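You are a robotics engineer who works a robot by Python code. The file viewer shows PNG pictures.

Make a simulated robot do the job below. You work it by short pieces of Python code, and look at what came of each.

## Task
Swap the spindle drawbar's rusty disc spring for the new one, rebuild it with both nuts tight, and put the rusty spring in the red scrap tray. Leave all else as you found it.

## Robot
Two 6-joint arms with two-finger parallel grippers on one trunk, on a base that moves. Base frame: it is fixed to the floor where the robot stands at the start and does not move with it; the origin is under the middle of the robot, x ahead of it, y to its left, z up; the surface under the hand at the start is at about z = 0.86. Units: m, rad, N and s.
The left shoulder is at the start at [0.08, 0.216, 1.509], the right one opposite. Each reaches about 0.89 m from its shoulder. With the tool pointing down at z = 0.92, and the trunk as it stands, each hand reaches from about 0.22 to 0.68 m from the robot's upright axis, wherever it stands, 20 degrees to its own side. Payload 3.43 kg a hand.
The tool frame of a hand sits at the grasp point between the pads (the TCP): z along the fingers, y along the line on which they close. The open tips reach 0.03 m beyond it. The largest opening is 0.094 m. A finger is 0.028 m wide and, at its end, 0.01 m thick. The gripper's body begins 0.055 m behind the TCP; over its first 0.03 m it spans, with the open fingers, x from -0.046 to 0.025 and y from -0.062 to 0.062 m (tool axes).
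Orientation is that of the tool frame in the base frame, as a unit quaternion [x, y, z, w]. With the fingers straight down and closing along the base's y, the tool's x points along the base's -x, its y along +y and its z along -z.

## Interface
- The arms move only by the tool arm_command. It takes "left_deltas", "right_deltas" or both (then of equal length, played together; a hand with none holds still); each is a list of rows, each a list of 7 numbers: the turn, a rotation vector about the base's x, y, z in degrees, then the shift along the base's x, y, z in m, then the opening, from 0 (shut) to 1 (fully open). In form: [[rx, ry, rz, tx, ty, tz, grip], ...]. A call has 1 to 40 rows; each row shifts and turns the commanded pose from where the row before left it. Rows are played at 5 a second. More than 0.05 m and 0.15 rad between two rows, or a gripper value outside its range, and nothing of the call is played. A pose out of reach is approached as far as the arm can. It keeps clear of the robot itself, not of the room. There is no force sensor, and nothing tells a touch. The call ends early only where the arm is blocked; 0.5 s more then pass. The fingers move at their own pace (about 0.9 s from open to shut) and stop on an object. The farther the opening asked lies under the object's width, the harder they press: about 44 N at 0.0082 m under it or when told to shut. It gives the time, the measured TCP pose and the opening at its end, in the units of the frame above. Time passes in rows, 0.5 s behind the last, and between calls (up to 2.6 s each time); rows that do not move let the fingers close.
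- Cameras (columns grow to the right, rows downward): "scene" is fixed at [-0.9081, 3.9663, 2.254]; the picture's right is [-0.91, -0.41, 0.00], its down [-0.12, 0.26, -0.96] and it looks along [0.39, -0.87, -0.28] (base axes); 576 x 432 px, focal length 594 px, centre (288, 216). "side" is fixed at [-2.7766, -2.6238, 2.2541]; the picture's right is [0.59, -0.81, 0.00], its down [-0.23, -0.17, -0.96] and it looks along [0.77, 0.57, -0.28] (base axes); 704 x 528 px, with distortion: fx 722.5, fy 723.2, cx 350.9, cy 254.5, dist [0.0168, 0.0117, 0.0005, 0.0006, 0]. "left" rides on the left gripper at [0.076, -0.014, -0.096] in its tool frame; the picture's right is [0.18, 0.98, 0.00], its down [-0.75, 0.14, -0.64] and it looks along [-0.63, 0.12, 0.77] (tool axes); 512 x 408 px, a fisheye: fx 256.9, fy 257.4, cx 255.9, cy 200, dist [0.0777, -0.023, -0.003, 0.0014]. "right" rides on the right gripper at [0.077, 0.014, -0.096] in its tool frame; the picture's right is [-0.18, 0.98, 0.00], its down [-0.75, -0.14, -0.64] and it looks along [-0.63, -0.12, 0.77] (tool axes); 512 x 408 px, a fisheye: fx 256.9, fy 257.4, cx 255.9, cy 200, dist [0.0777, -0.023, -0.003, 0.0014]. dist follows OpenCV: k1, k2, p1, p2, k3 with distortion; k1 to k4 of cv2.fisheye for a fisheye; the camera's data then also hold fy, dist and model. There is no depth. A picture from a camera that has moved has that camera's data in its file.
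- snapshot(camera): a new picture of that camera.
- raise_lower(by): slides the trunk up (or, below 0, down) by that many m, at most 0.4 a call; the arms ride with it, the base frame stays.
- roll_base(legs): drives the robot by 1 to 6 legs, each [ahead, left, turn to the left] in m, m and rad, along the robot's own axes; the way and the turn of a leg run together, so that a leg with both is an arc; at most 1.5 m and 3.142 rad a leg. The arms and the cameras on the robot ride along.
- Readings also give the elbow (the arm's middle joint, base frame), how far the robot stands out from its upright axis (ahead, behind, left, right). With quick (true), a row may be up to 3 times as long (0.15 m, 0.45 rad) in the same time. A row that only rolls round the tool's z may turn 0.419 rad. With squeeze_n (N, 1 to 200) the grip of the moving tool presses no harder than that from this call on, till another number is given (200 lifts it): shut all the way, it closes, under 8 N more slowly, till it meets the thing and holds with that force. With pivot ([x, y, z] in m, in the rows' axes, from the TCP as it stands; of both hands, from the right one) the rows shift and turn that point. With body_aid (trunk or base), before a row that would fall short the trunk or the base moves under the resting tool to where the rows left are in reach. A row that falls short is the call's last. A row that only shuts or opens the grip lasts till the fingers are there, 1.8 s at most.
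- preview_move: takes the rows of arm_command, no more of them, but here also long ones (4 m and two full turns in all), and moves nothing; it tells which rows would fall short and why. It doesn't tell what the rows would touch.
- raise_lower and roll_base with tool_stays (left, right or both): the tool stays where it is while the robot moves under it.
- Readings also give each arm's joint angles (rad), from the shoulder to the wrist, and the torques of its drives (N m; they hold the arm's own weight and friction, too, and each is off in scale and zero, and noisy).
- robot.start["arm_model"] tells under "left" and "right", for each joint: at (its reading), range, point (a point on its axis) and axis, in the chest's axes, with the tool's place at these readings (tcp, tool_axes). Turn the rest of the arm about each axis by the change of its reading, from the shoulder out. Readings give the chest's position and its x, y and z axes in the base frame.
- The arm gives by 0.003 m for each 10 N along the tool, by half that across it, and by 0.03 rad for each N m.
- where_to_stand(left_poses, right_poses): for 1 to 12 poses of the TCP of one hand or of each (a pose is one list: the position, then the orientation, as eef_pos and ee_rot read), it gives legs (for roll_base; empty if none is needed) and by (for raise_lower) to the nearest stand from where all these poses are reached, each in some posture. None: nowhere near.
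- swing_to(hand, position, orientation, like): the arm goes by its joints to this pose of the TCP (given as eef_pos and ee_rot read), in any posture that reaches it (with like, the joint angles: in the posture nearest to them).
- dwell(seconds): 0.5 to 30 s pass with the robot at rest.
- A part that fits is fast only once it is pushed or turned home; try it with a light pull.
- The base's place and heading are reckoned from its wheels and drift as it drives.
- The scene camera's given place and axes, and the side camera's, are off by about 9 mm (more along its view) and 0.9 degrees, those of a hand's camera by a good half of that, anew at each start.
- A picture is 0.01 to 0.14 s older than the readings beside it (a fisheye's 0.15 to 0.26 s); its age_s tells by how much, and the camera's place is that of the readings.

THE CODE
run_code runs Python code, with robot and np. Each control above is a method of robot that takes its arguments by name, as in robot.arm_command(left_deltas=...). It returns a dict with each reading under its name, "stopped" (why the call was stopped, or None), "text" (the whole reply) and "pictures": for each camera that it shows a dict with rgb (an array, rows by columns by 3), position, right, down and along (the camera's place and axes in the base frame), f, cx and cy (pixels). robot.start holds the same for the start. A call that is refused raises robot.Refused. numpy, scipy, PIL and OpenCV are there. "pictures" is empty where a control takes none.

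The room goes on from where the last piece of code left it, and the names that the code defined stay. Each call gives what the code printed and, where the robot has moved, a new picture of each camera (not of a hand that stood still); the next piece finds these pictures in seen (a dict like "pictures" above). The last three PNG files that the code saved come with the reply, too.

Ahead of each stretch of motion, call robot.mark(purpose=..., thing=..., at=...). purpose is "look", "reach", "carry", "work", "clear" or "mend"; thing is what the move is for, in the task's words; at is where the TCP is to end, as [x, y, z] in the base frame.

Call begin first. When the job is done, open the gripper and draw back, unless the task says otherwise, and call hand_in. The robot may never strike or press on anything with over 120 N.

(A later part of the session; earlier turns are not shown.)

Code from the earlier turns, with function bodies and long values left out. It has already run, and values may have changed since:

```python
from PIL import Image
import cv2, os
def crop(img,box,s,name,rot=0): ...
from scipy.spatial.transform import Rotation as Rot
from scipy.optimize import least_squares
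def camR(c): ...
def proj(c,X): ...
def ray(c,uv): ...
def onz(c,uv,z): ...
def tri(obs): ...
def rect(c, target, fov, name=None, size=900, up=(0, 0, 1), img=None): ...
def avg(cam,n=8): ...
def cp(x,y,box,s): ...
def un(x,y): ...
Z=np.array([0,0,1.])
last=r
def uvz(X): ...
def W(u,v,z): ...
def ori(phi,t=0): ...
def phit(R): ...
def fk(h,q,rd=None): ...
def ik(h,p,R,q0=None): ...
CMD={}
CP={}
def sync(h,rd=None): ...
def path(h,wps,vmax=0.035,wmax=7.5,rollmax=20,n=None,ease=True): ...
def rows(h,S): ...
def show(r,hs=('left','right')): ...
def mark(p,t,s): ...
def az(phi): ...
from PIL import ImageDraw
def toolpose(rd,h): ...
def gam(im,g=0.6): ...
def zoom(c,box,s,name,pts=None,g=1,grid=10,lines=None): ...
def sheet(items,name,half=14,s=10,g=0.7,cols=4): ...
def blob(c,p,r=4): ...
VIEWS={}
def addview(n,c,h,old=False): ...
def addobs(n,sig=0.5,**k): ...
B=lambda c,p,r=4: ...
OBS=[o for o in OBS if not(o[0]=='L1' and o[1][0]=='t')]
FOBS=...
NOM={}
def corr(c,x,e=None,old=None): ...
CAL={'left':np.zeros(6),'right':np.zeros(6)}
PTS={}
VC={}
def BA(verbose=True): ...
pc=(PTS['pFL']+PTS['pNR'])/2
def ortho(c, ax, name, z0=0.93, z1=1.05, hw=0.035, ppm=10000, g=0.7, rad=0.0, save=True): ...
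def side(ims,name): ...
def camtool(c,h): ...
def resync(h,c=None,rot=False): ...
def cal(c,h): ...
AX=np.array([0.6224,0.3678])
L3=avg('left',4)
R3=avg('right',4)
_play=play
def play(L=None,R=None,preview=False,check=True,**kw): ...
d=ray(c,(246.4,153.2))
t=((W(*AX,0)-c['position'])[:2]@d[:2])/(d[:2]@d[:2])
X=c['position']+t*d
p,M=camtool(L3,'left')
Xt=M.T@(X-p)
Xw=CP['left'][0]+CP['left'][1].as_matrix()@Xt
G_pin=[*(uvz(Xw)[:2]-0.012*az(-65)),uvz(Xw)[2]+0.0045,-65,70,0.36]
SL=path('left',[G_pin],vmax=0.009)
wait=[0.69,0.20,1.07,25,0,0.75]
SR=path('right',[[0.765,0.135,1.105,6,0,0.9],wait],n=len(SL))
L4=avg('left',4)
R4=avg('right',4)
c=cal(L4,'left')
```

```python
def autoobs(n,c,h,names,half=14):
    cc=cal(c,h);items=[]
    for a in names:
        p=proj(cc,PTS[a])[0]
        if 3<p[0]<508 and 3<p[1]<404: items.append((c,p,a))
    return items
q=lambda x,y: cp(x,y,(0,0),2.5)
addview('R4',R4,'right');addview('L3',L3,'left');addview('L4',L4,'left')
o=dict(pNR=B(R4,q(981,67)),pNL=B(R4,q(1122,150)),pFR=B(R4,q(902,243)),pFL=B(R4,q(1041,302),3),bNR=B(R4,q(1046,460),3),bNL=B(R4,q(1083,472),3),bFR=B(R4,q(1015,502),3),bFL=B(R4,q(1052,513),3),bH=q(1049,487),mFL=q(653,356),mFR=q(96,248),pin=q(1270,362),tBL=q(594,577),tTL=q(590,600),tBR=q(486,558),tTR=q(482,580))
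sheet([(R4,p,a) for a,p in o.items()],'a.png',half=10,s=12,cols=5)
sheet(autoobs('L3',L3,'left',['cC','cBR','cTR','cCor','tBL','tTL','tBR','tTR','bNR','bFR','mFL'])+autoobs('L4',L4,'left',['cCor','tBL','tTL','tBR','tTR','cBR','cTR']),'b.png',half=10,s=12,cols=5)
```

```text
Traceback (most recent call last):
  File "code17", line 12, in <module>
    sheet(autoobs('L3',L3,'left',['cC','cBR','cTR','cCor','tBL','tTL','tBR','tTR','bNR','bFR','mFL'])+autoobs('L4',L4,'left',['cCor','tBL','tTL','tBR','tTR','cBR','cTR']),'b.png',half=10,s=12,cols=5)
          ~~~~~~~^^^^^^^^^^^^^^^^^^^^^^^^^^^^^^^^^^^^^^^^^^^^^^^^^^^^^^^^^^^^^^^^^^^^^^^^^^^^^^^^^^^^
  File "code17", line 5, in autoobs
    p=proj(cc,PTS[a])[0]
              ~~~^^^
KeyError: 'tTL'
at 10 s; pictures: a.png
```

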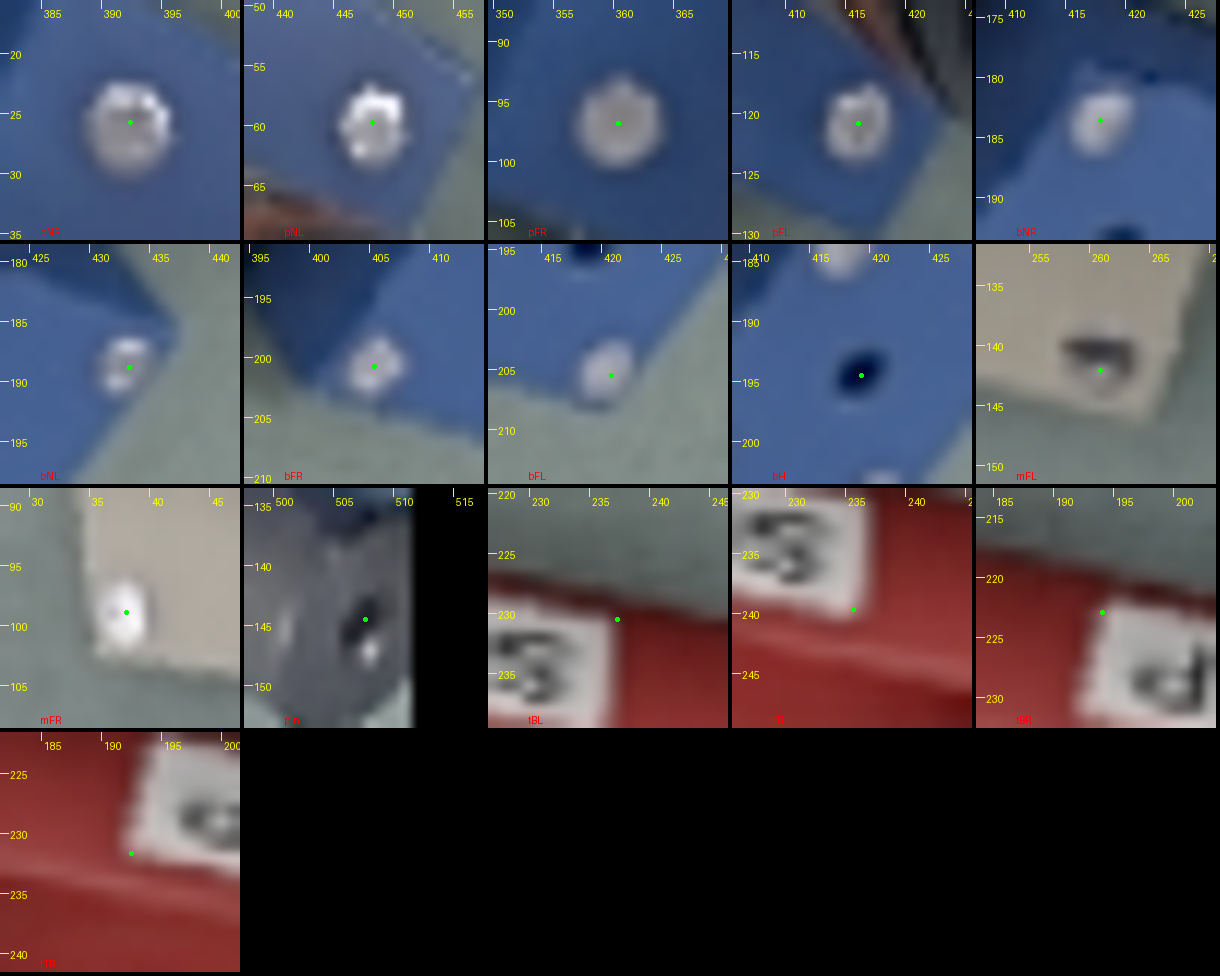

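```python
o.update(pNR=(391.3,26.2),pNL=(447.3,60.1),bNL=(432.1,188.6),bFL=(419.5,205.2),mFL=(259.9,141.4),mFR=(37.7,99.1),pin=(507.4,145.5),tBL=(237,230.3),tTL=(236.2,240.3),tBR=(194,221.6),tTR=(191.8,231.7))
addobs('R4',**o)
addobs('L3',pin=(246.4,153.0));addobs('L4',pin=(247,182.6))
FOBS+=[('left',1,-1,.051,(207.2,143.2),.5),('left',1,1,.051,(300.8,157.6),.5),('left',-1,1,.051,(288.8,193),.8),('left',1,1,.0334,(285.3,155.7),.7),
('right',1,1,.07,q(779,323),.7),('right',1,-1,.07,q(424,386),.7),('right',-1,-1,.07,q(464,484),.9)]
BA(False)
sheet(autoobs('L3',L3,'left',['cC','cBR','cTR','cCor','tBL','tTL','tBR','tTR','bNR','bFR','mFL'])+autoobs('L4',L4,'left',['cCor','tBL','tTL','tBR','tTR','cBR','cTR']),'b.png',half=10,s=12,cols=5)
```

```text
cost 48.48628445816496 {'left': array([ 2.8, -3.6, -4.3,  1.8,  1.4, -5.9]), 'right': array([ 6.3,  0.1, 10. , -3. , -8.6, -1.6]), 'f': array([13.3, 29.6,  2.3]), 'old': array([-1.2, -1. , -1.6])} sd [0.5 0.8 0.8 2.7 3.  1.6 0.5 0.8 0.9 2.5 2.8 1.6 1.  2.2 2.6 0.2 1.3 0.5]
at 10 s; pictures: b.png
```

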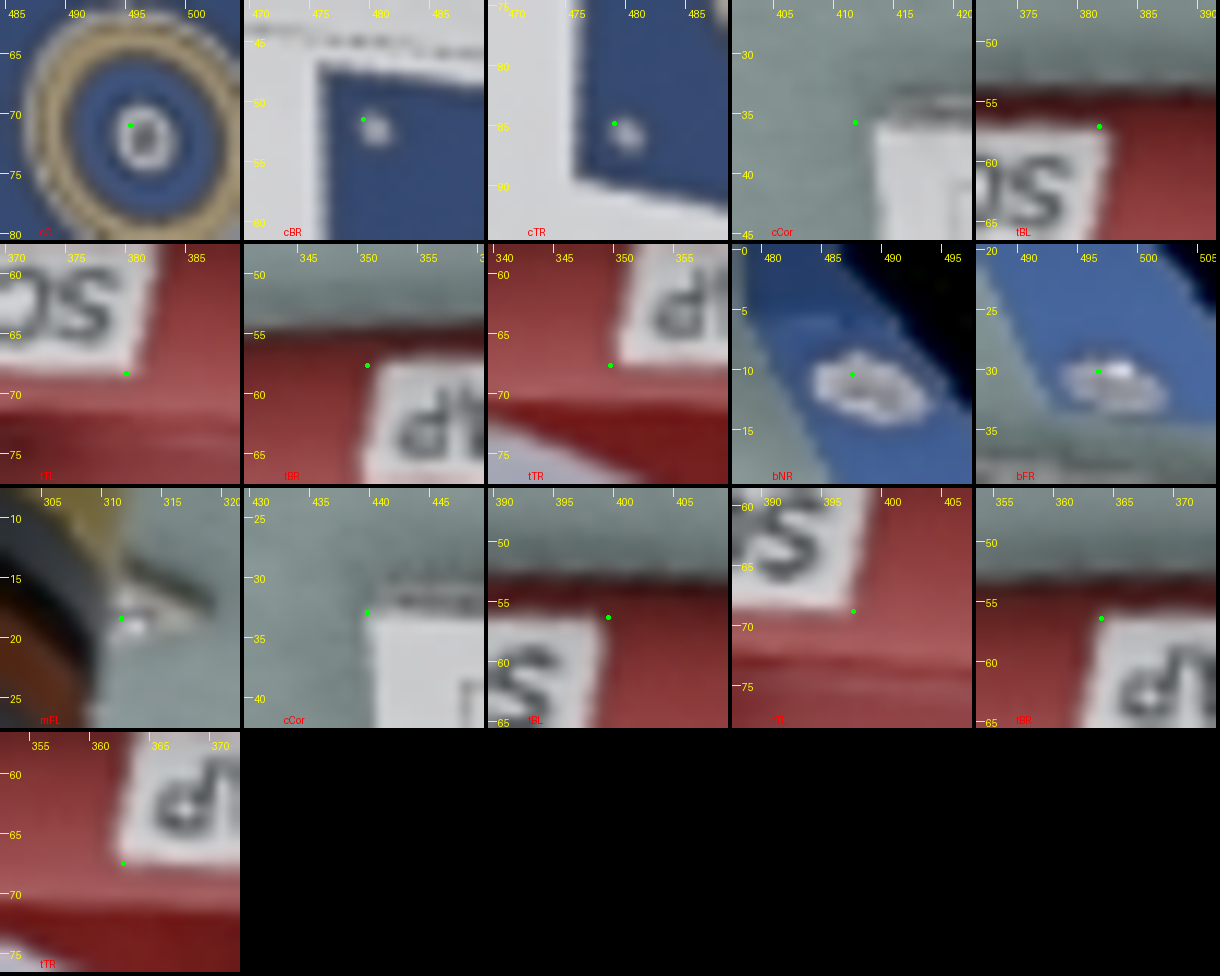

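```python
import inspect
addobs('L3',cC=(495.7,72),cBR=(479.6,52.4),cTR=(479.2,85.8),cCor=(412.2,36.4),tBL=(382,57.2),tTL=(379.8,68.5),tBR=(350.8,56.8),tTR=(349.2,67.6),bNR=(488,11.6),bFR=(497,31.2),mFL=(312.4,18.4))
addobs('L4',cCor=(439.7,33.2),tBL=(398.3,56.2),tTL=(396.7,68.6),tBR=(364,55.9),tTR=(362.1,67.2))
SGP=np.r_[[.0008]*3,[.0025]*3]
def BA(verbose=True):
    names=sorted({o[1] for o in OBS});names=[n for n in names if sum(o[1]==n for o in OBS)>1];vn=list(VIEWS)
    X0=[PTS[n] if n in PTS else tri([(VIEWS[o[0]]['c'],o[2]) for o in OBS if o[1]==n])[0] for n in names]
    x0=np.r_[CAL['left'],CAL['right'],0,0,0,0.013,0.03,0,np.zeros(6*len(vn)),np.ravel(X0)]
    by={v:[o for o in OBS if o[0]==v and o[1] in names] for v in vn}
    def f(x,out=False):
        cal={'left':x[:6],'right':x[6:12]};old=x[12:15];xf,zf,dw=x[15:18];E=x[18:18+6*len(vn)].reshape(-1,6);Pt=dict(zip(names,x[18+6*len(vn):].reshape(-1,3)))
        r=[];
        for i,v in enumerate(vn):
            w=VIEWS[v];c=corr(w['c'],cal[w['h']],E[i],old if w['old'] else None)
            if out: VC[v]=c
            if not by[v]: continue
            e=proj(c,[Pt[o[1]] for o in by[v]])-np.array([o[2] for o in by[v]]);r.append((e/np.array([o[3] for o in by[v]])[:,None]*1.6).ravel())
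            if out and verbose: print(v,'rms',np.round(np.sqrt((e**2).mean()),2),'pose',np.round(E[i]*1000,1),[(o[1],np.round(k,1)) for o,k in zip(by[v],e) if np.abs(k).max()>0.8])
        cn={h:corr(NOM[h],cal[h]) for h in cal}
        for h,sx,sy,w,p,sg in FOBS:
            e=proj(cn[h],[sx*xf,sy*(w+dw)/2,zf])[0]-p;r.append(e/sg)
            if out and verbose and np.abs(e).max()>0.8: print('finger',h,sx,sy,w,np.round(e,1))
        sg=np.r_[[.005]*3,[.008]*3]
        r+=[x[:6]/sg,x[6:12]/sg,old/.01,[(xf-.013)/.003,(zf-.03)/.002,dw/.002],(E/SGP).ravel()]
        if out: CAL.update(cal);PTS.update(Pt);CAL['f']=(xf,zf,dw);CAL['old']=old
        return np.concatenate(r)
    s=least_squares(f,x0,x_scale=0.001,loss='soft_l1',f_scale=2);f(s.x,True)
    C=np.linalg.inv(s.jac.T@s.jac);sd=np.sqrt(np.diag(C))
    print('cost',s.cost,{k:np.round(np.array(v)*1000,1) for k,v in CAL.items()},'sd',np.round(sd[:18]*1000,1))
    if verbose:
        for i,n in enumerate(names):
            if n[0] in 'pm': print(n,uvz(PTS[n]),np.round(1000*sd[18+6*len(vn)+3*i:][:3],1))
BA()
def intool(v,X):
    h=VIEWS[v]['h'];c=VC[v];cn=corr(NOM[h],CAL[h]);return cn['position']+camR(cn).T@(camR(c)@(X-c['position']))
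def vtool(v):
    h=VIEWS[v]['h'];c=VC[v];cn=corr(NOM[h],CAL[h]);M=camR(c).T@camR(cn);return c['position']-M@cn['position'],M
print('pin in tool',intool('L4',PTS['pin']),'tool',uvz(vtool('L4')[0]),CMD['left'],uvz(vtool('R4')[0]),CMD['right'])
print('plate centre',uvz((PTS['pFL']+PTS['pNR']+PTS['pFR']+PTS['pNL'])/4))
```

```text
R0 rms 0.22 pose [ 0.  -0.2  0.4 -0.6  0.5 -0.6] []
L0 rms 0.18 pose [-0.   0.1  0.3 -0.9 -0.3  0.6] []
R1 rms 0.2 pose [-0.6 -0.2  0.3  0.9  0.3  0.9] []
L1 rms 0.24 pose [-0.1 -0.5 -0.2 -0.3  0.8  0. ] []
L2 rms 0.16 pose [ 1.1  0.2  0.5  0.4 -1.3  0.4] []
R4 rms 0.2 pose [-0.3  0.3 -2.  -0.2 -0.2  0.6] []
L3 rms 0.18 pose [-1.2  0.1  0.2 -0.7  0.5  1.7] []
L4 rms 0.21 pose [ 1.5 -0.  -0.1 -1.   1.   0.2] []
finger left 1 -1 0.0621 [-0.2 -0.8]
finger right -1 -1 0.0941 [-0.9 -0.1]
finger left 1 1 0.0334 [ 0.8 -0.7]
finger right 1 1 0.07 [-3.1  0.2]
finger right 1 -1 0.07 [ 1.9 -1. ]
finger right -1 -1 0.07 [ 2.  -1.4]
cost 61.882313739486705 {'left': array([ 2.6, -4. , -4.6,  3.1,  0.1, -5.9]), 'right': array([ 6.3, -0.4,  9.7, -1.1, -9.1, -2.5]), 'f': array([13.4, 30. ,  2.7]), 'old': array([-1.6, -0.8, -1.6])} sd [0.5 0.8 0.9 2.6 2.9 1.6 0.5 0.8 1.  2.7 2.9 1.9 1.1 2.3 2.7 0.2 1.3 0.6]
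mFL [0.7609 0.2347 0.8622] [0.8 0.8 1.3]
mFR [ 0.7575 -0.0827  0.8619] [1.1 1.8 2.3]
mNL [0.5235 0.2373 0.8637] [0.9 0.9 1.3]
pFL [0.6664 0.4116 0.8792] [0.8 0.7 1.1]
pFR [0.6655 0.3253 0.8795] [0.8 0.7 1.1]
pNL [0.5803 0.4109 0.8805] [1.  2.8 3.5]
pNR [0.5793 0.3259 0.8791] [0.8 0.8 1.1]
pin [0.6231 0.3672 1.0391] [0.6 1.2 0.9]
pin in tool [ 0.0016 -0.0021  0.0143] tool [0.6195 0.3797 1.0455] [  0.6178   0.3787   1.0449 -65.      70.       0.36  ] [0.6896 0.2009 1.0687] [ 0.69  0.2   1.07 25.    0.    0.75]
plate centre [0.6229 0.3684 0.8796]
at 10 s; pictures: none, as the robot has not moved
```

```python
L5=avg('left',4);R5=avg('right',4)
print(L5['position']-L4['position'],R5['position']-R4['position'],L5['age_s'],R5['age_s'])
def dif(a,b): return Image.fromarray(np.clip(128+3*(a['rgb'].astype(int)-b['rgb']),0,255).astype(np.uint8))
side([dif(L5,L4),dif(R5,R4)],'a.png')
side([dif(L5,seen['left']) if 'left' in seen else dif(L5,L4),dif(R5,seen['right']) if 'right' in seen else dif(R5,R4)],'b.png')
print(seen.keys(),last['pictures'].keys(),robot.snapshot(camera='left')['taken'])
```

```text
[0. 0. 0.] [0. 0. 0.] 0.203 0.202
dict_keys(['scene', 'right', 'left', 'side']) dict_keys([])
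at 10 s; pictures: a.png, b.png
```

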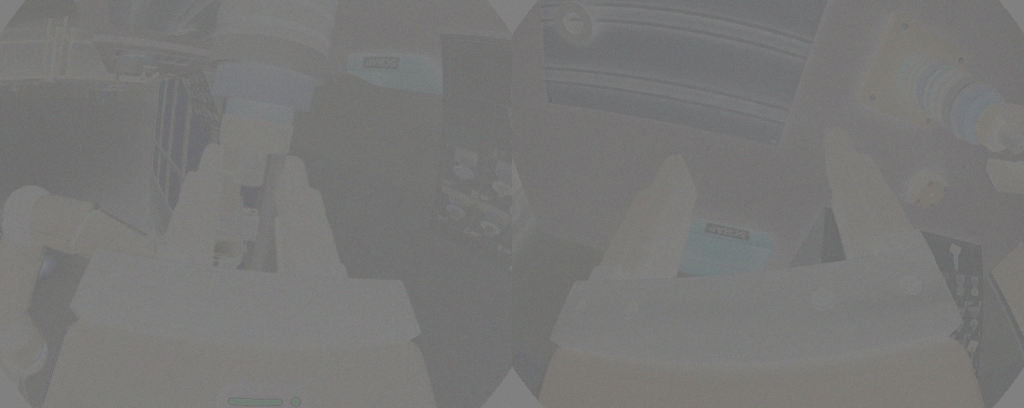

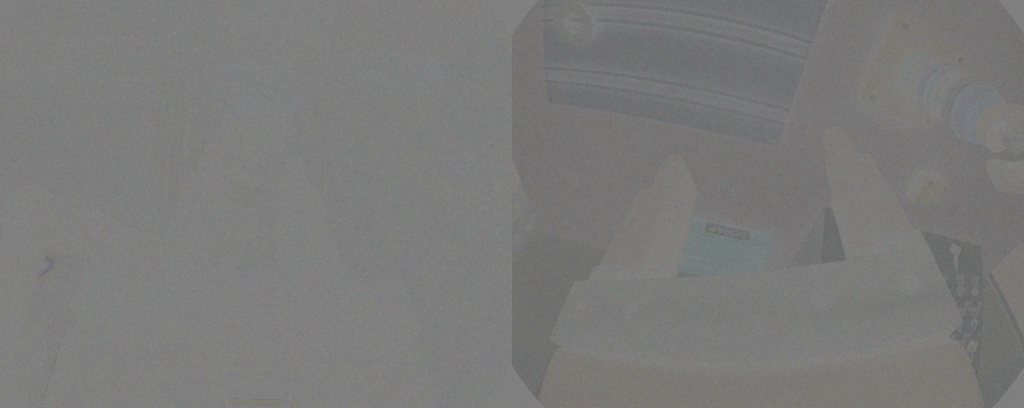

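```python
def refitw():
    global FOBS
    xf,zf,dw=CAL['f'];new=[]
    for key in {(o[0],o[3]) for o in FOBS}:
        g=[o for o in FOBS if (o[0],o[3])==key];w=key[1]
        if w<0.094 and len(g)>1:
            cn=corr(NOM[key[0]],CAL[key[0]])
            w=least_squares(lambda x:np.concatenate([proj(cn,[o[1]*xf,o[2]*(x[0]+dw)/2,zf])[0]-o[4] for o in g]),[w],x_scale=.001).x[0]
            print(key,w)
        if len(g)>1: new+=[(o[0],o[1],o[2],w,o[4],o[5]) for o in g]
    FOBS=new
for i in range(3): refitw();BA(False)
pt=intool('L4',PTS['pin']);print('pin in tool',pt,uvz(PTS['pin']))
```

```text
('right', 0.07) 0.0728156819867633
('left', 0.0621) 0.06197102786586144
('left', 0.051) 0.05087895864419278
cost 47.714279879531645 {'left': array([ 2.7, -4.1, -4.5,  3.9,  1.3, -6. ]), 'right': array([ 6.4, -0.2,  9. , -0.4, -7.8, -2.5]), 'f': array([13.4, 29.8,  2.6]), 'old': array([-1.8, -0.7, -1.5])} sd [0.5 0.8 0.9 2.5 2.9 1.6 0.5 0.8 0.9 2.7 2.7 1.8 1.1 2.3 2.7 0.2 1.3 0.6]
('left', np.float64(0.05087895864419278)) 0.050848991402263205
('left', np.float64(0.06197102786586144)) 0.06191508049385549
('right', np.float64(0.0728156819867633)) 0.0733057363884709
cost 47.16692556914654 {'left': array([ 2.8, -4. , -4.4,  4.2,  1.7, -6. ]), 'right': array([ 6.4, -0.1,  8.8, -0.2, -7.4, -2.5]), 'f': array([13.4, 29.7,  2.5]), 'old': array([-1.8, -0.7, -1.6])} sd [0.5 0.8 0.9 2.5 2.9 1.6 0.5 0.8 0.9 2.7 2.7 1.8 1.1 2.3 2.7 0.2 1.3 0.6]
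('right', np.float64(0.0733057363884709)) 0.07344214260448094
('left', np.float64(0.050848991402263205)) 0.05085974825803605
('left', np.float64(0.06191508049385549)) 0.06191308331007963
cost 47.13084267992707 {'left': array([ 2.8, -4. , -4.4,  4.2,  1.8, -6. ]), 'right': array([ 6.4, -0.1,  8.8, -0.2, -7.3, -2.5]), 'f': array([13.4, 29.6,  2.4]), 'old': array([-1.8, -0.7, -1.6])} sd [0.5 0.8 0.9 2.5 2.9 1.6 0.4 0.8 0.9 2.7 2.7 1.8 1.1 2.3 2.7 0.2 1.3 0.6]
pin in tool [ 0.0015 -0.0021  0.0142] [0.623  0.3673 1.0393]
at 10 s; pictures: none, as the robot has not moved
```

```python
def ty(phi): return np.array([-np.sin(np.radians(phi)),np.cos(np.radians(phi))])
def qgrip(h,S):
    S=np.array(S,float);g=CMD[h][5];fin=S[-1,5]
    for s in S:
        t=fin if abs(s[5]-fin)<0.05 else s[5]
        if abs(t-g)>=0.05 or (t==fin): g=t
        s[5]=g
    return S
_path=path
def path(h,wps,**k): return qgrip(h,_path(h,wps,**k))
def st(h,**k):
    s=CMD[h].copy()
    for a,v in k.items():
        if a=='uv': s[:2]=v
        elif a=='duv': s[:2]+=v
        elif a=='dz': s[2]+=v
        elif a=='dphi': s[3]+=v
        else: s[dict(z=2,phi=3,t=4,g=5)[a]]=v
    return s
def mod(s,**k):
    CMD['_']=np.array(s,float);return st('_',**k)
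s1=st('left',duv=-0.0021*ty(-65));s2=mod(s1,g=0)
mark('reach','pin on top of the drawbar',s1)
play(L=[s1,s2])
L6=avg('left',3);R6=avg('right',3);PIN_IN=CMD['left'].copy();rd_pin=last
mark('work','pin on top of the drawbar',mod(s2,dz=0.005))
play(L=[mod(s2,dz=0.0025),mod(s2,dz=0.005)])
L7=avg('left',3);R7=avg('right',3)
side([zoom(c,(190,100,320,240),5,None,g=0.55) for c in (L6,L7)],'a.png')
side([zoom(c,(432,80,512,200),7,None,g=0.55) for c in (R6,R7)],'b.png')
```

```text
left uvz [0.6161 0.3792 1.0458] err mm [0.3 1.4 0.9] phi,t,roll [-64.7  69.9  -0. ] w 0.0143 
   q [0.428, -0.126, 0.0, 1.724, 1.218, -1.564, -1.538] tq [-1.05, 7.25, 0.49, 5.52, 1.12, -0.11, -0.05]
t 11.4 stopped None chest [0.2222, 0.1563, 1.5079]
left uvz [0.6161 0.3794 1.0508] err mm [0.2 1.6 0.9] phi,t,roll [-64.9  69.7  -0.2] w 0.0142 
   q [0.426, -0.126, 0.0, 1.742, 1.216, -1.571, -1.52] tq [-0.23, 9.29, 0.39, 7.47, 2.08, 0.22, -0.02]
t 12.3 stopped None chest [0.2223, 0.1565, 1.508]
at 12 s; pictures: scene, left, side, a.png, b.png
```

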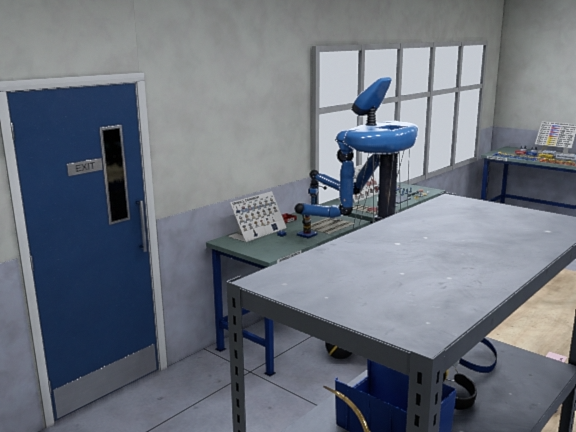

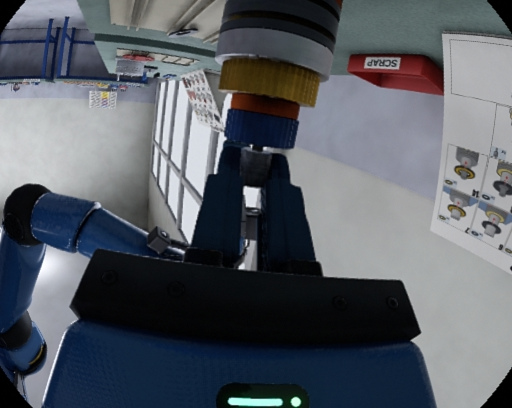

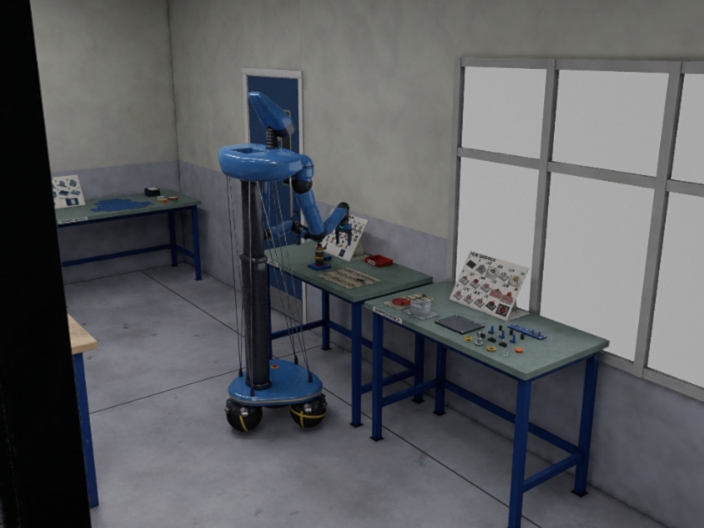

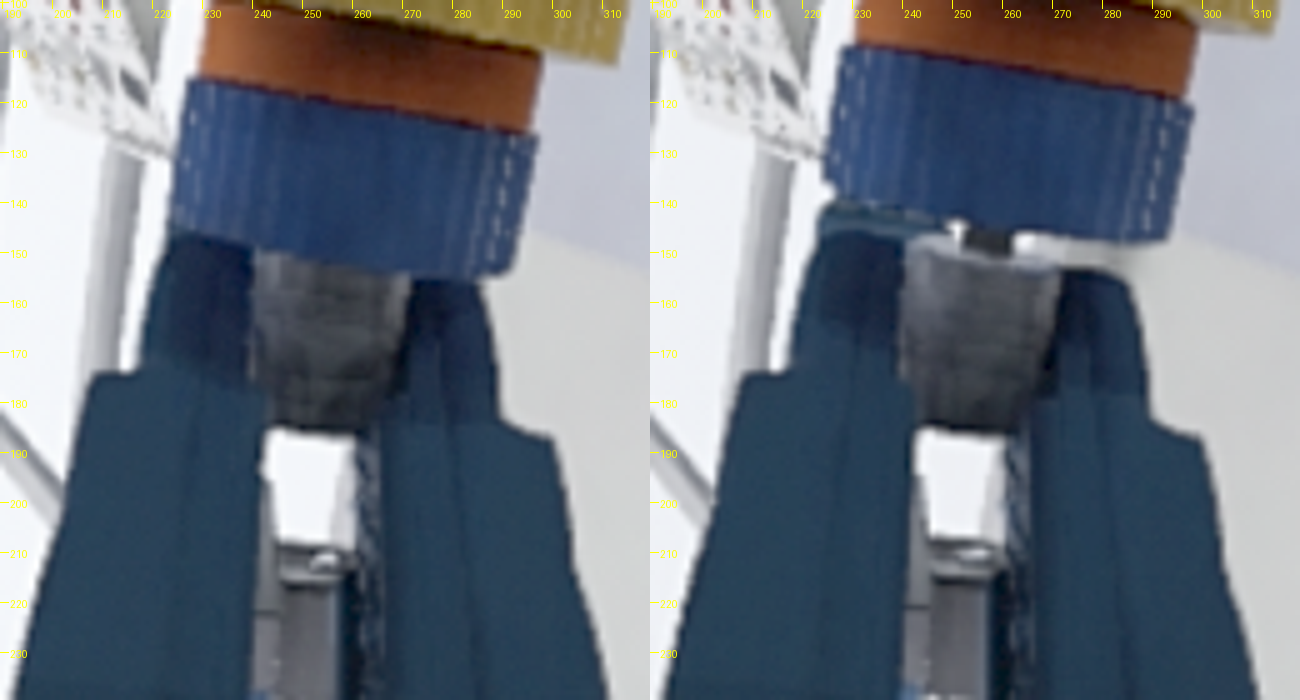

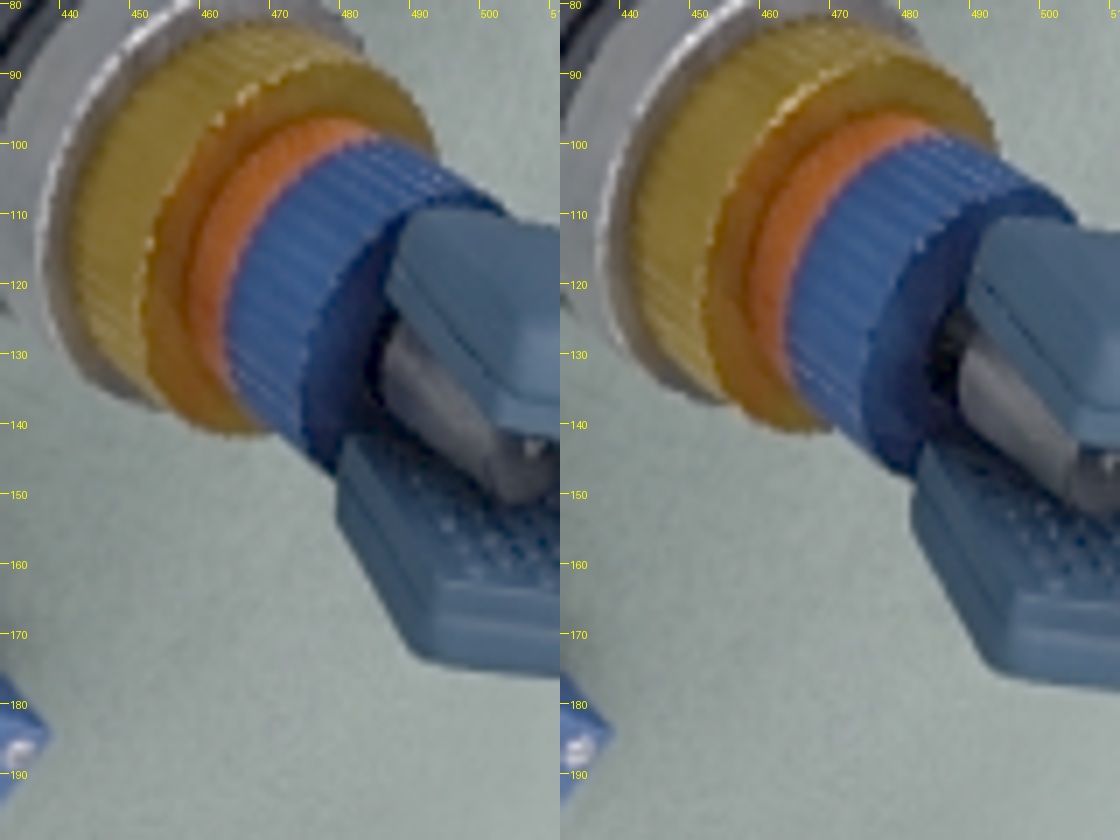

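```python
s=mod(PIN_IN,dz=0.032)
mark('work','pin on top of the drawbar',s)
play(L=path('left',[s],vmax=0.007))
L8=avg('left',4);R8=avg('right',3)
side([zoom(c,(190,70,320,240),5,None,g=0.55) for c in (L7,L8)],'a.png')
side([zoom(c,(432,80,512,200),7,None,g=0.55) for c in (R7,R8)],'b.png')
```

```text
left uvz [0.6175 0.378  1.0766] err mm [ 1.7  0.2 -0.3] phi,t,roll [-65.   69.8  -0.1] w 0.0142 
   q [0.424, -0.127, 0.0, 1.826, 1.22, -1.595, -1.443] tq [-0.14, 7.67, 0.15, 6.22, 1.24, 0.03, -0.06]
t 13.7 stopped None chest [0.2222, 0.1562, 1.5079]
at 14 s; pictures: scene, left, side, a.png, b.png
```

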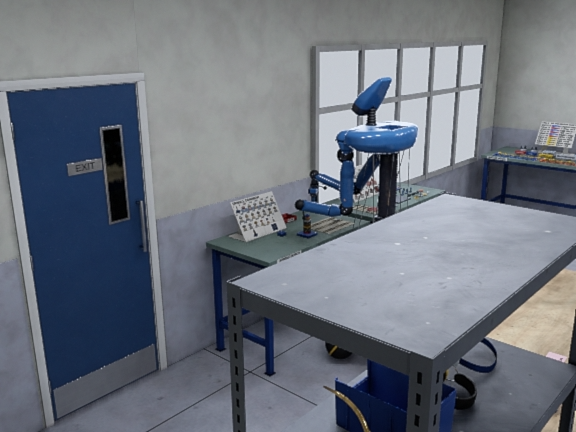

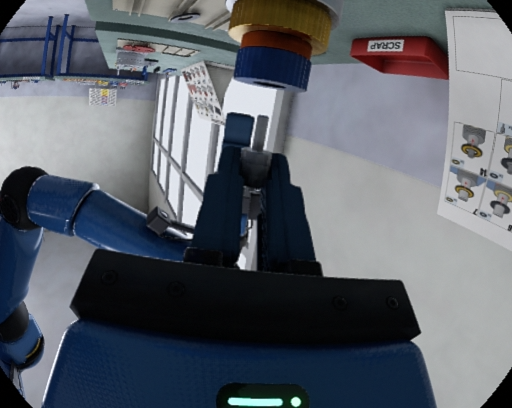

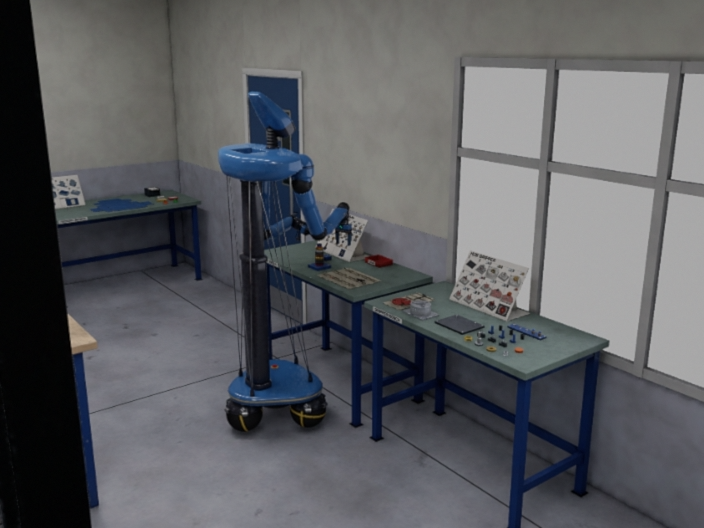

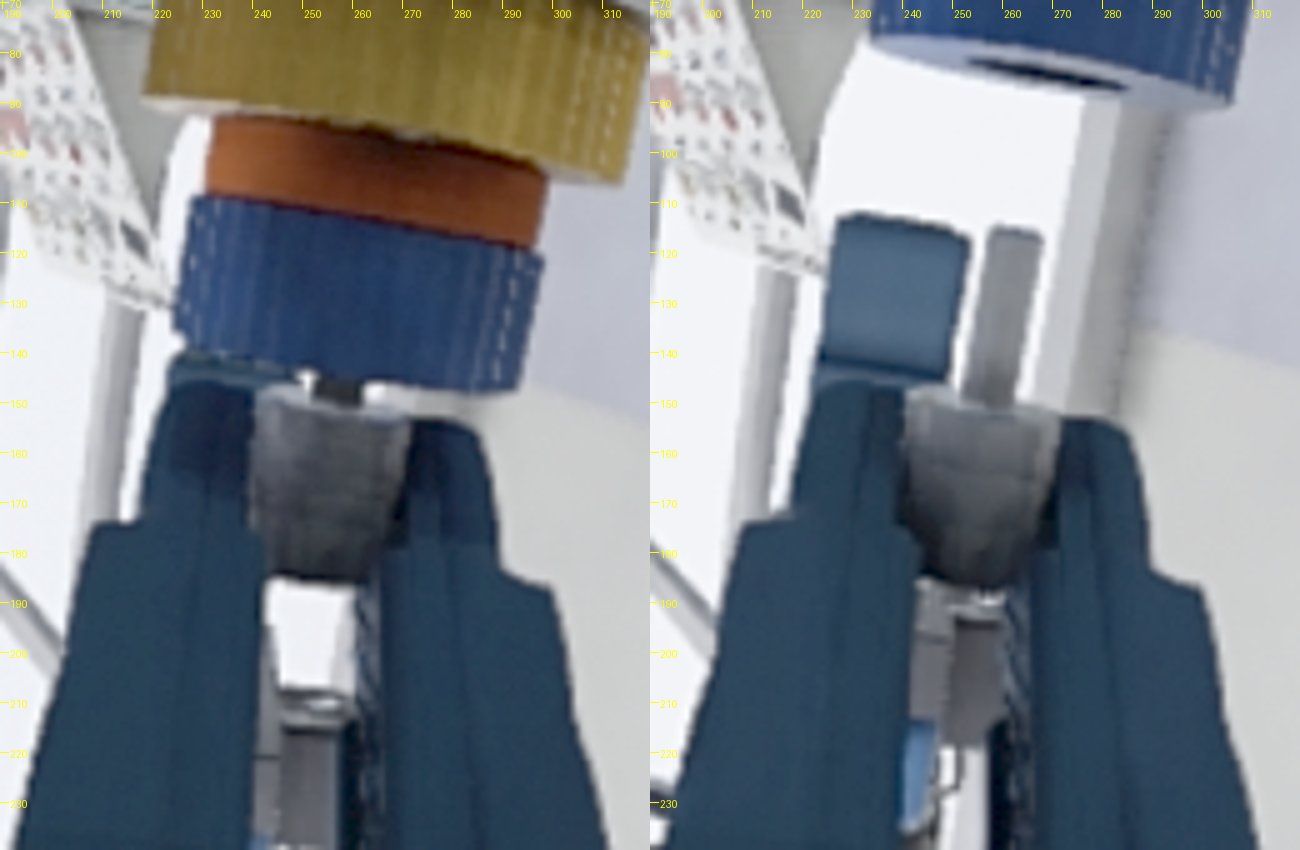

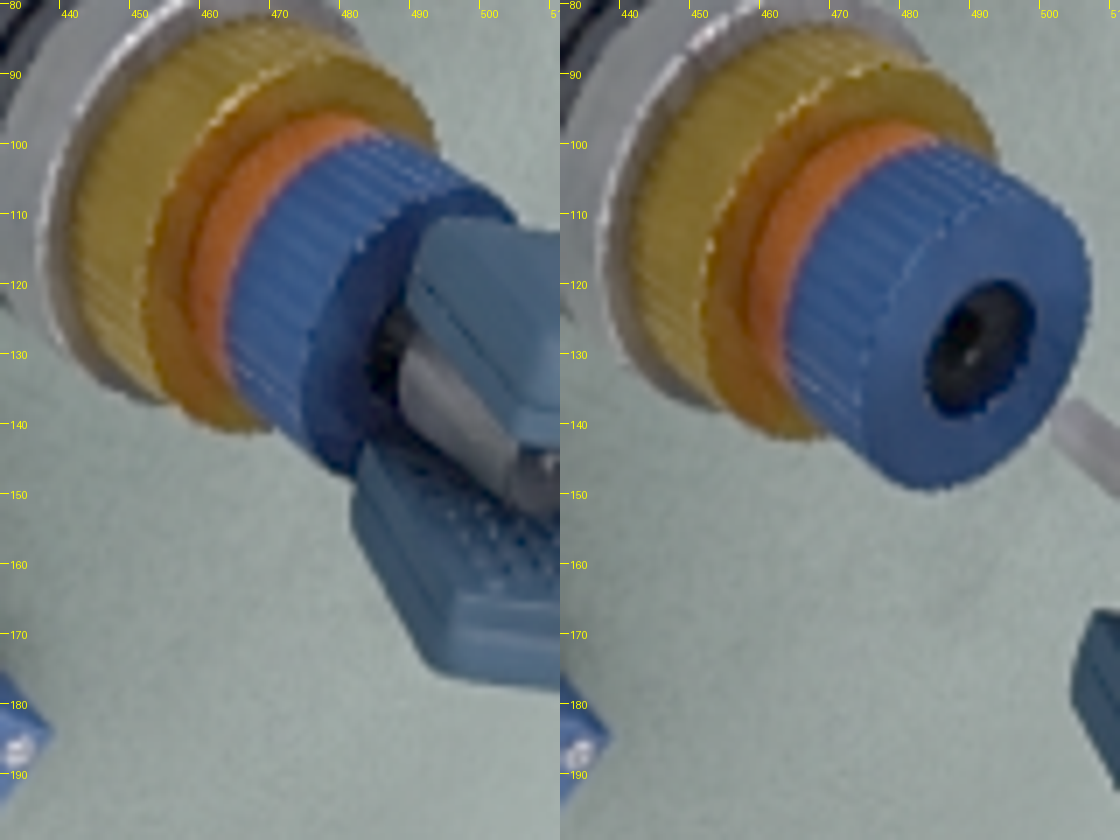

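```python
PIN_UP=CMD['left'].copy()
AX=np.array([0.6230,0.3678])
OBSV=[0.681,0.481,1.024,-63,70,0]
SL=path('left',[[0.645,0.43,1.068,-64,70,0],OBSV],vmax=0.025)
g0=[*AX,1.0365,-115,0,0.58]
SR=path('right',[[0.645,0.31,1.072,-60,0,0.58],[*AX,1.066,-103,0,0.58],g0],vmax=0.02)
print(len(SL),len(SR))
mark('reach','blue nut',g0)
play(L=SL,R=SR)
def look(name='a.png',z0=0.93,z1=1.06,hw=0.06,ppm=9000,n=4,g=0.65):
    global LL,RR
    LL=avg('left',n);RR=avg('right',n)
    ortho(cal(LL,'left'),AX,name,z0,z1,hw,ppm,g)
    print('cam-based err',[np.round(1000*(uvz(camtool(c,h)[0])-CMD[h][:3]),1) for h,c in (('left',LL),('right',RR))])
look();L9,R9=LL,RR
zoom(R9,(150,40,370,260),5,'b.png',g=0.7)
```

```text
7 22
left uvz [0.6818 0.4817 1.0249] err mm [0.8 0.7 0.9] phi,t,roll [-62.9  70.2  -0. ] w 0.0142 
   q [0.592, 0.168, 0.0, 1.323, 1.216, -1.649, -1.684] tq [-0.64, 12.55, 0.33, 5.37, 1.26, -0.21, -0.05]
right uvz [0.623  0.367  1.0343] err mm [ 0.  -0.8 -2.2] phi,t,roll [-115.1    0.2    0.1] w 0.0547 
   q [-0.791, 0.511, 0.0, 1.269, -0.002, -1.782, 2.791] tq [-0.38, 16.45, -1.53, 8.03, -0.02, 0.05, -0.23]
t 18.4 stopped None chest [0.2224, 0.1564, 1.5079]
cam-based err [array([1.2, 2. , 2. ]), array([ 0.3, -1.4,  0.4])]
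at 18 s; pictures: scene, right, left, side, a.png, b.png
```

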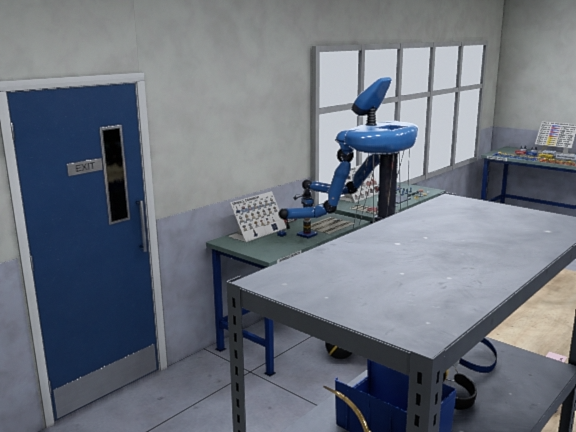

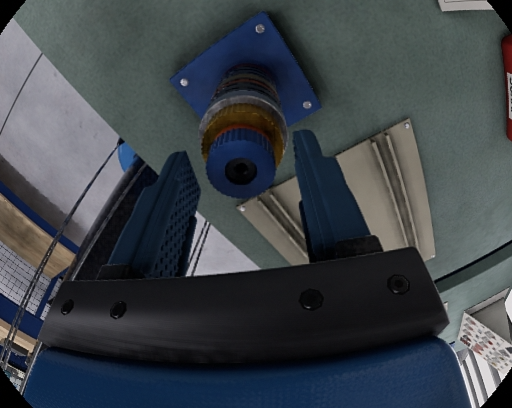

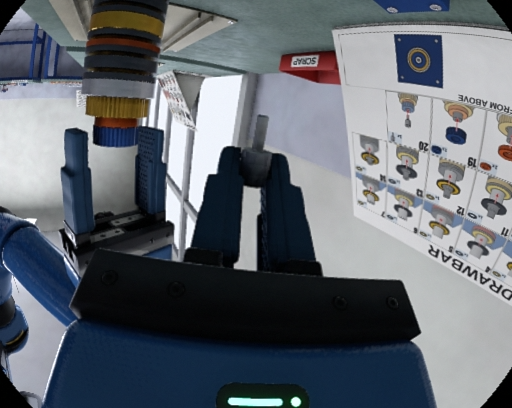

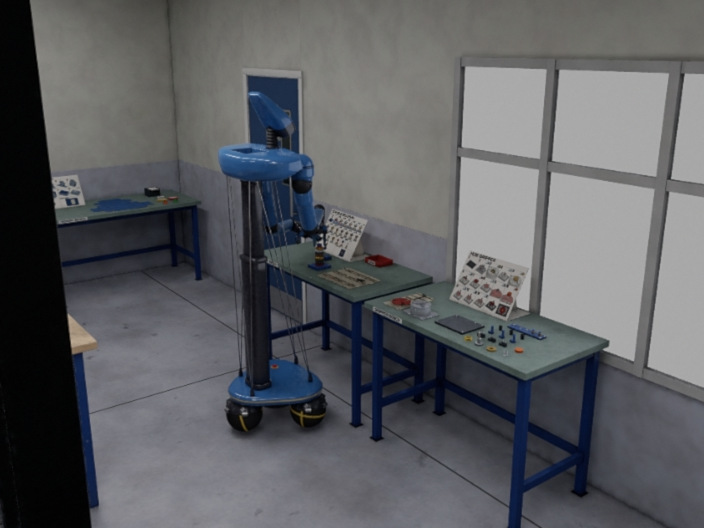

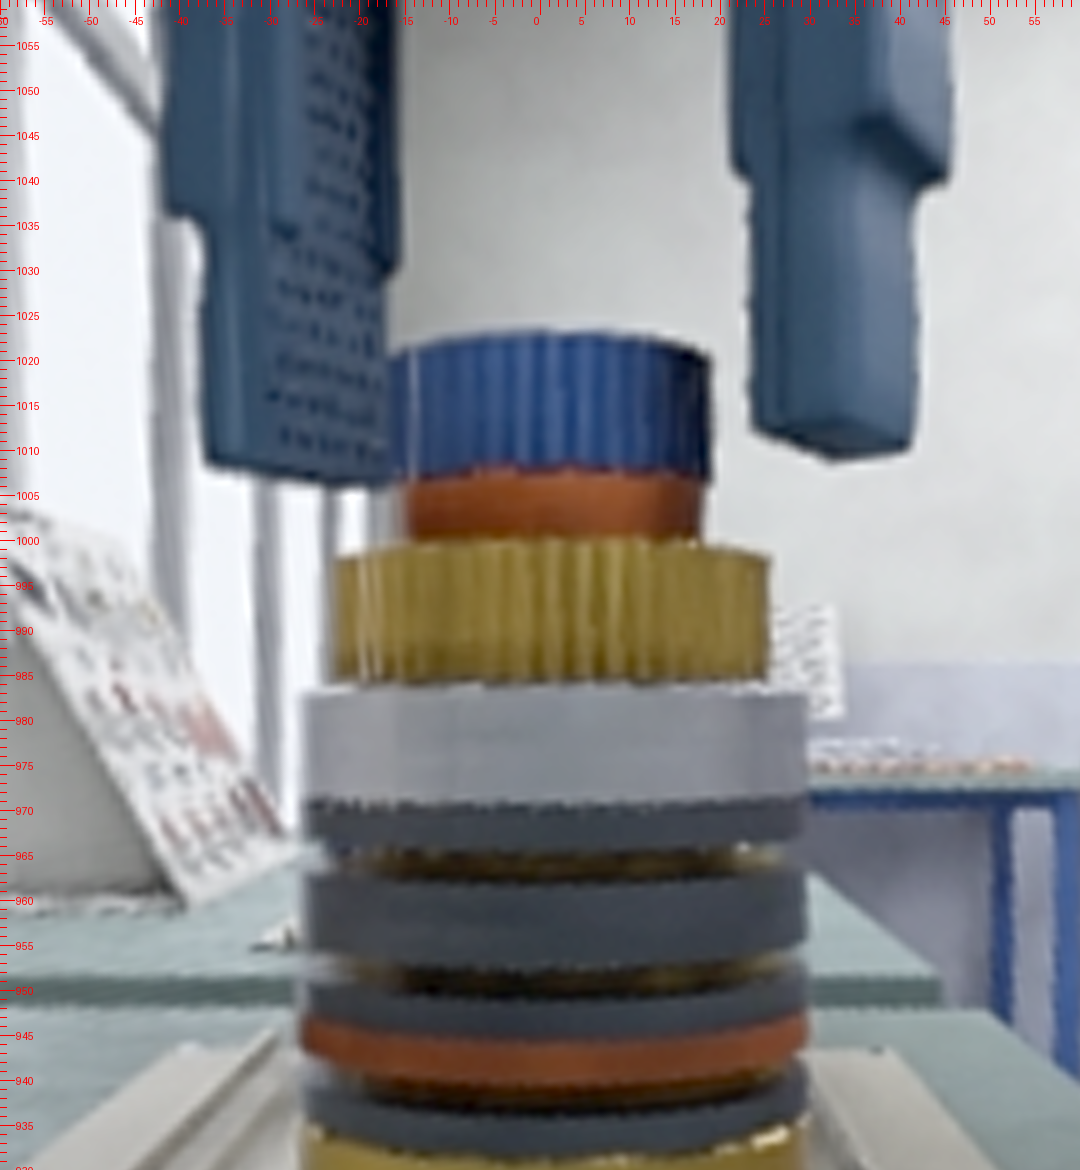

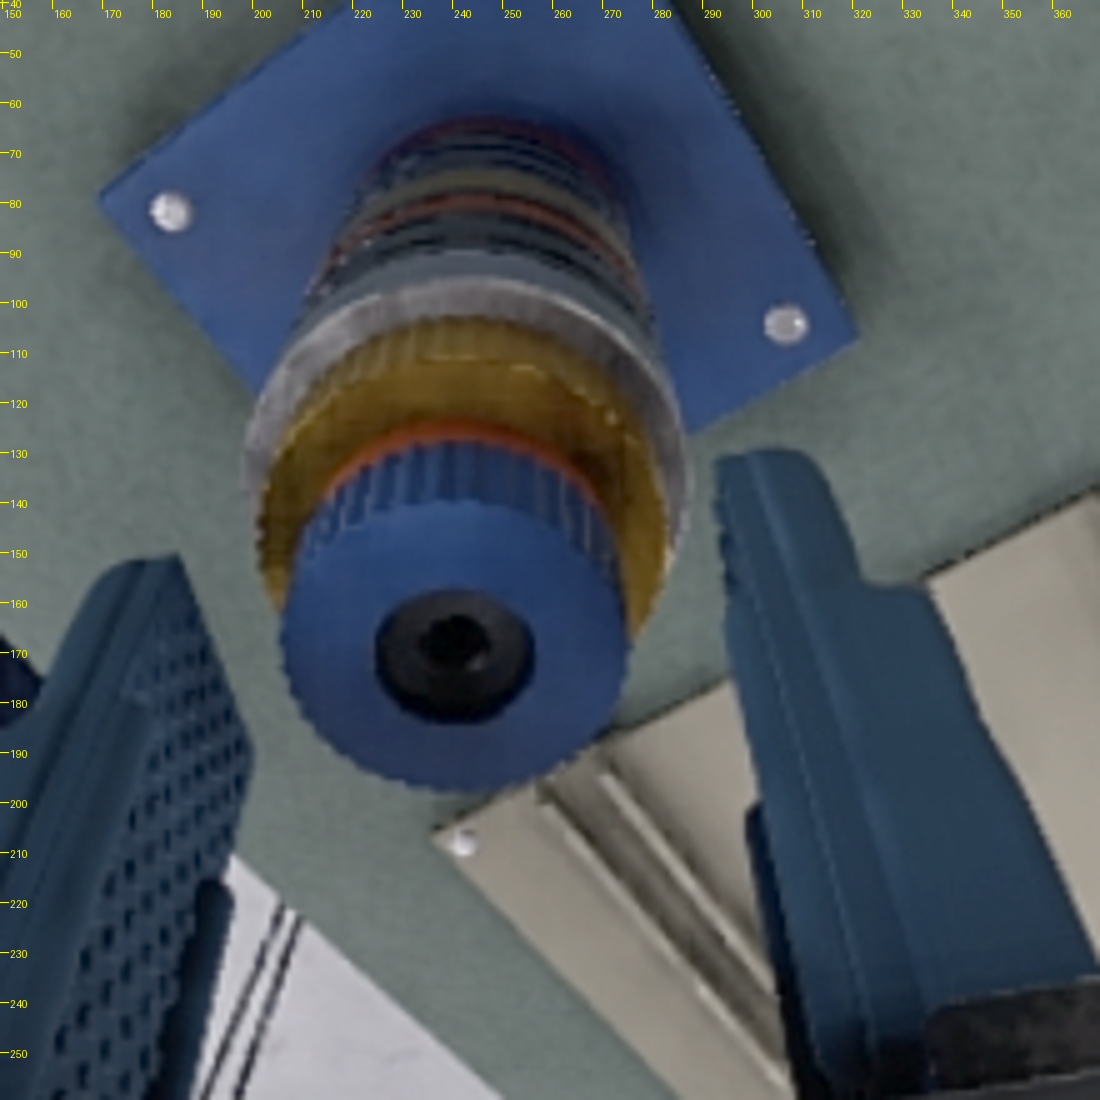

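```python
addview('R9',R9,'right');addview('L9',L9,'left');addview('R8',R8,'right');addview('L8',L8,'left')
addobs('R9',pFL=B(R9,(260,29),5),pNL=B(R9,(183.7,82),5),pFR=B(R9,(306.7,104.3),5),mNL=(242,208),mFL=(407.5,125.5),nut=(240.5,170.7))
addobs('R8',nut=(491.5,129.3),**{k:o[k] for k in ('pNR','pNL','pFR','pFL','mFL','mFR','bH')})
addobs('L8',nut=(269.2,84.6))
FOBS+=[('right',1,1,.0547,(292.6,131),.5),('right',1,-1,.0547,(185.3,150),.5),('right',-1,-1,.0547,(200.3,189),.8)]
sheet(autoobs('L9',L9,'left',['cC','cBR','cTR','cBL','cTL','cCor','tBL','tTL','tBR','tTR','mFL','bFR','bFL'])+autoobs('L8',L8,'left',['cCor','tBL','tTL','tBR','tTR'])+[(R9,(407.5,125.5),'mFL'),(R8,o['mFL'],'mFL')],'b.png',half=10,s=12,cols=5)
```

```text
at 18 s; pictures: b.png
```

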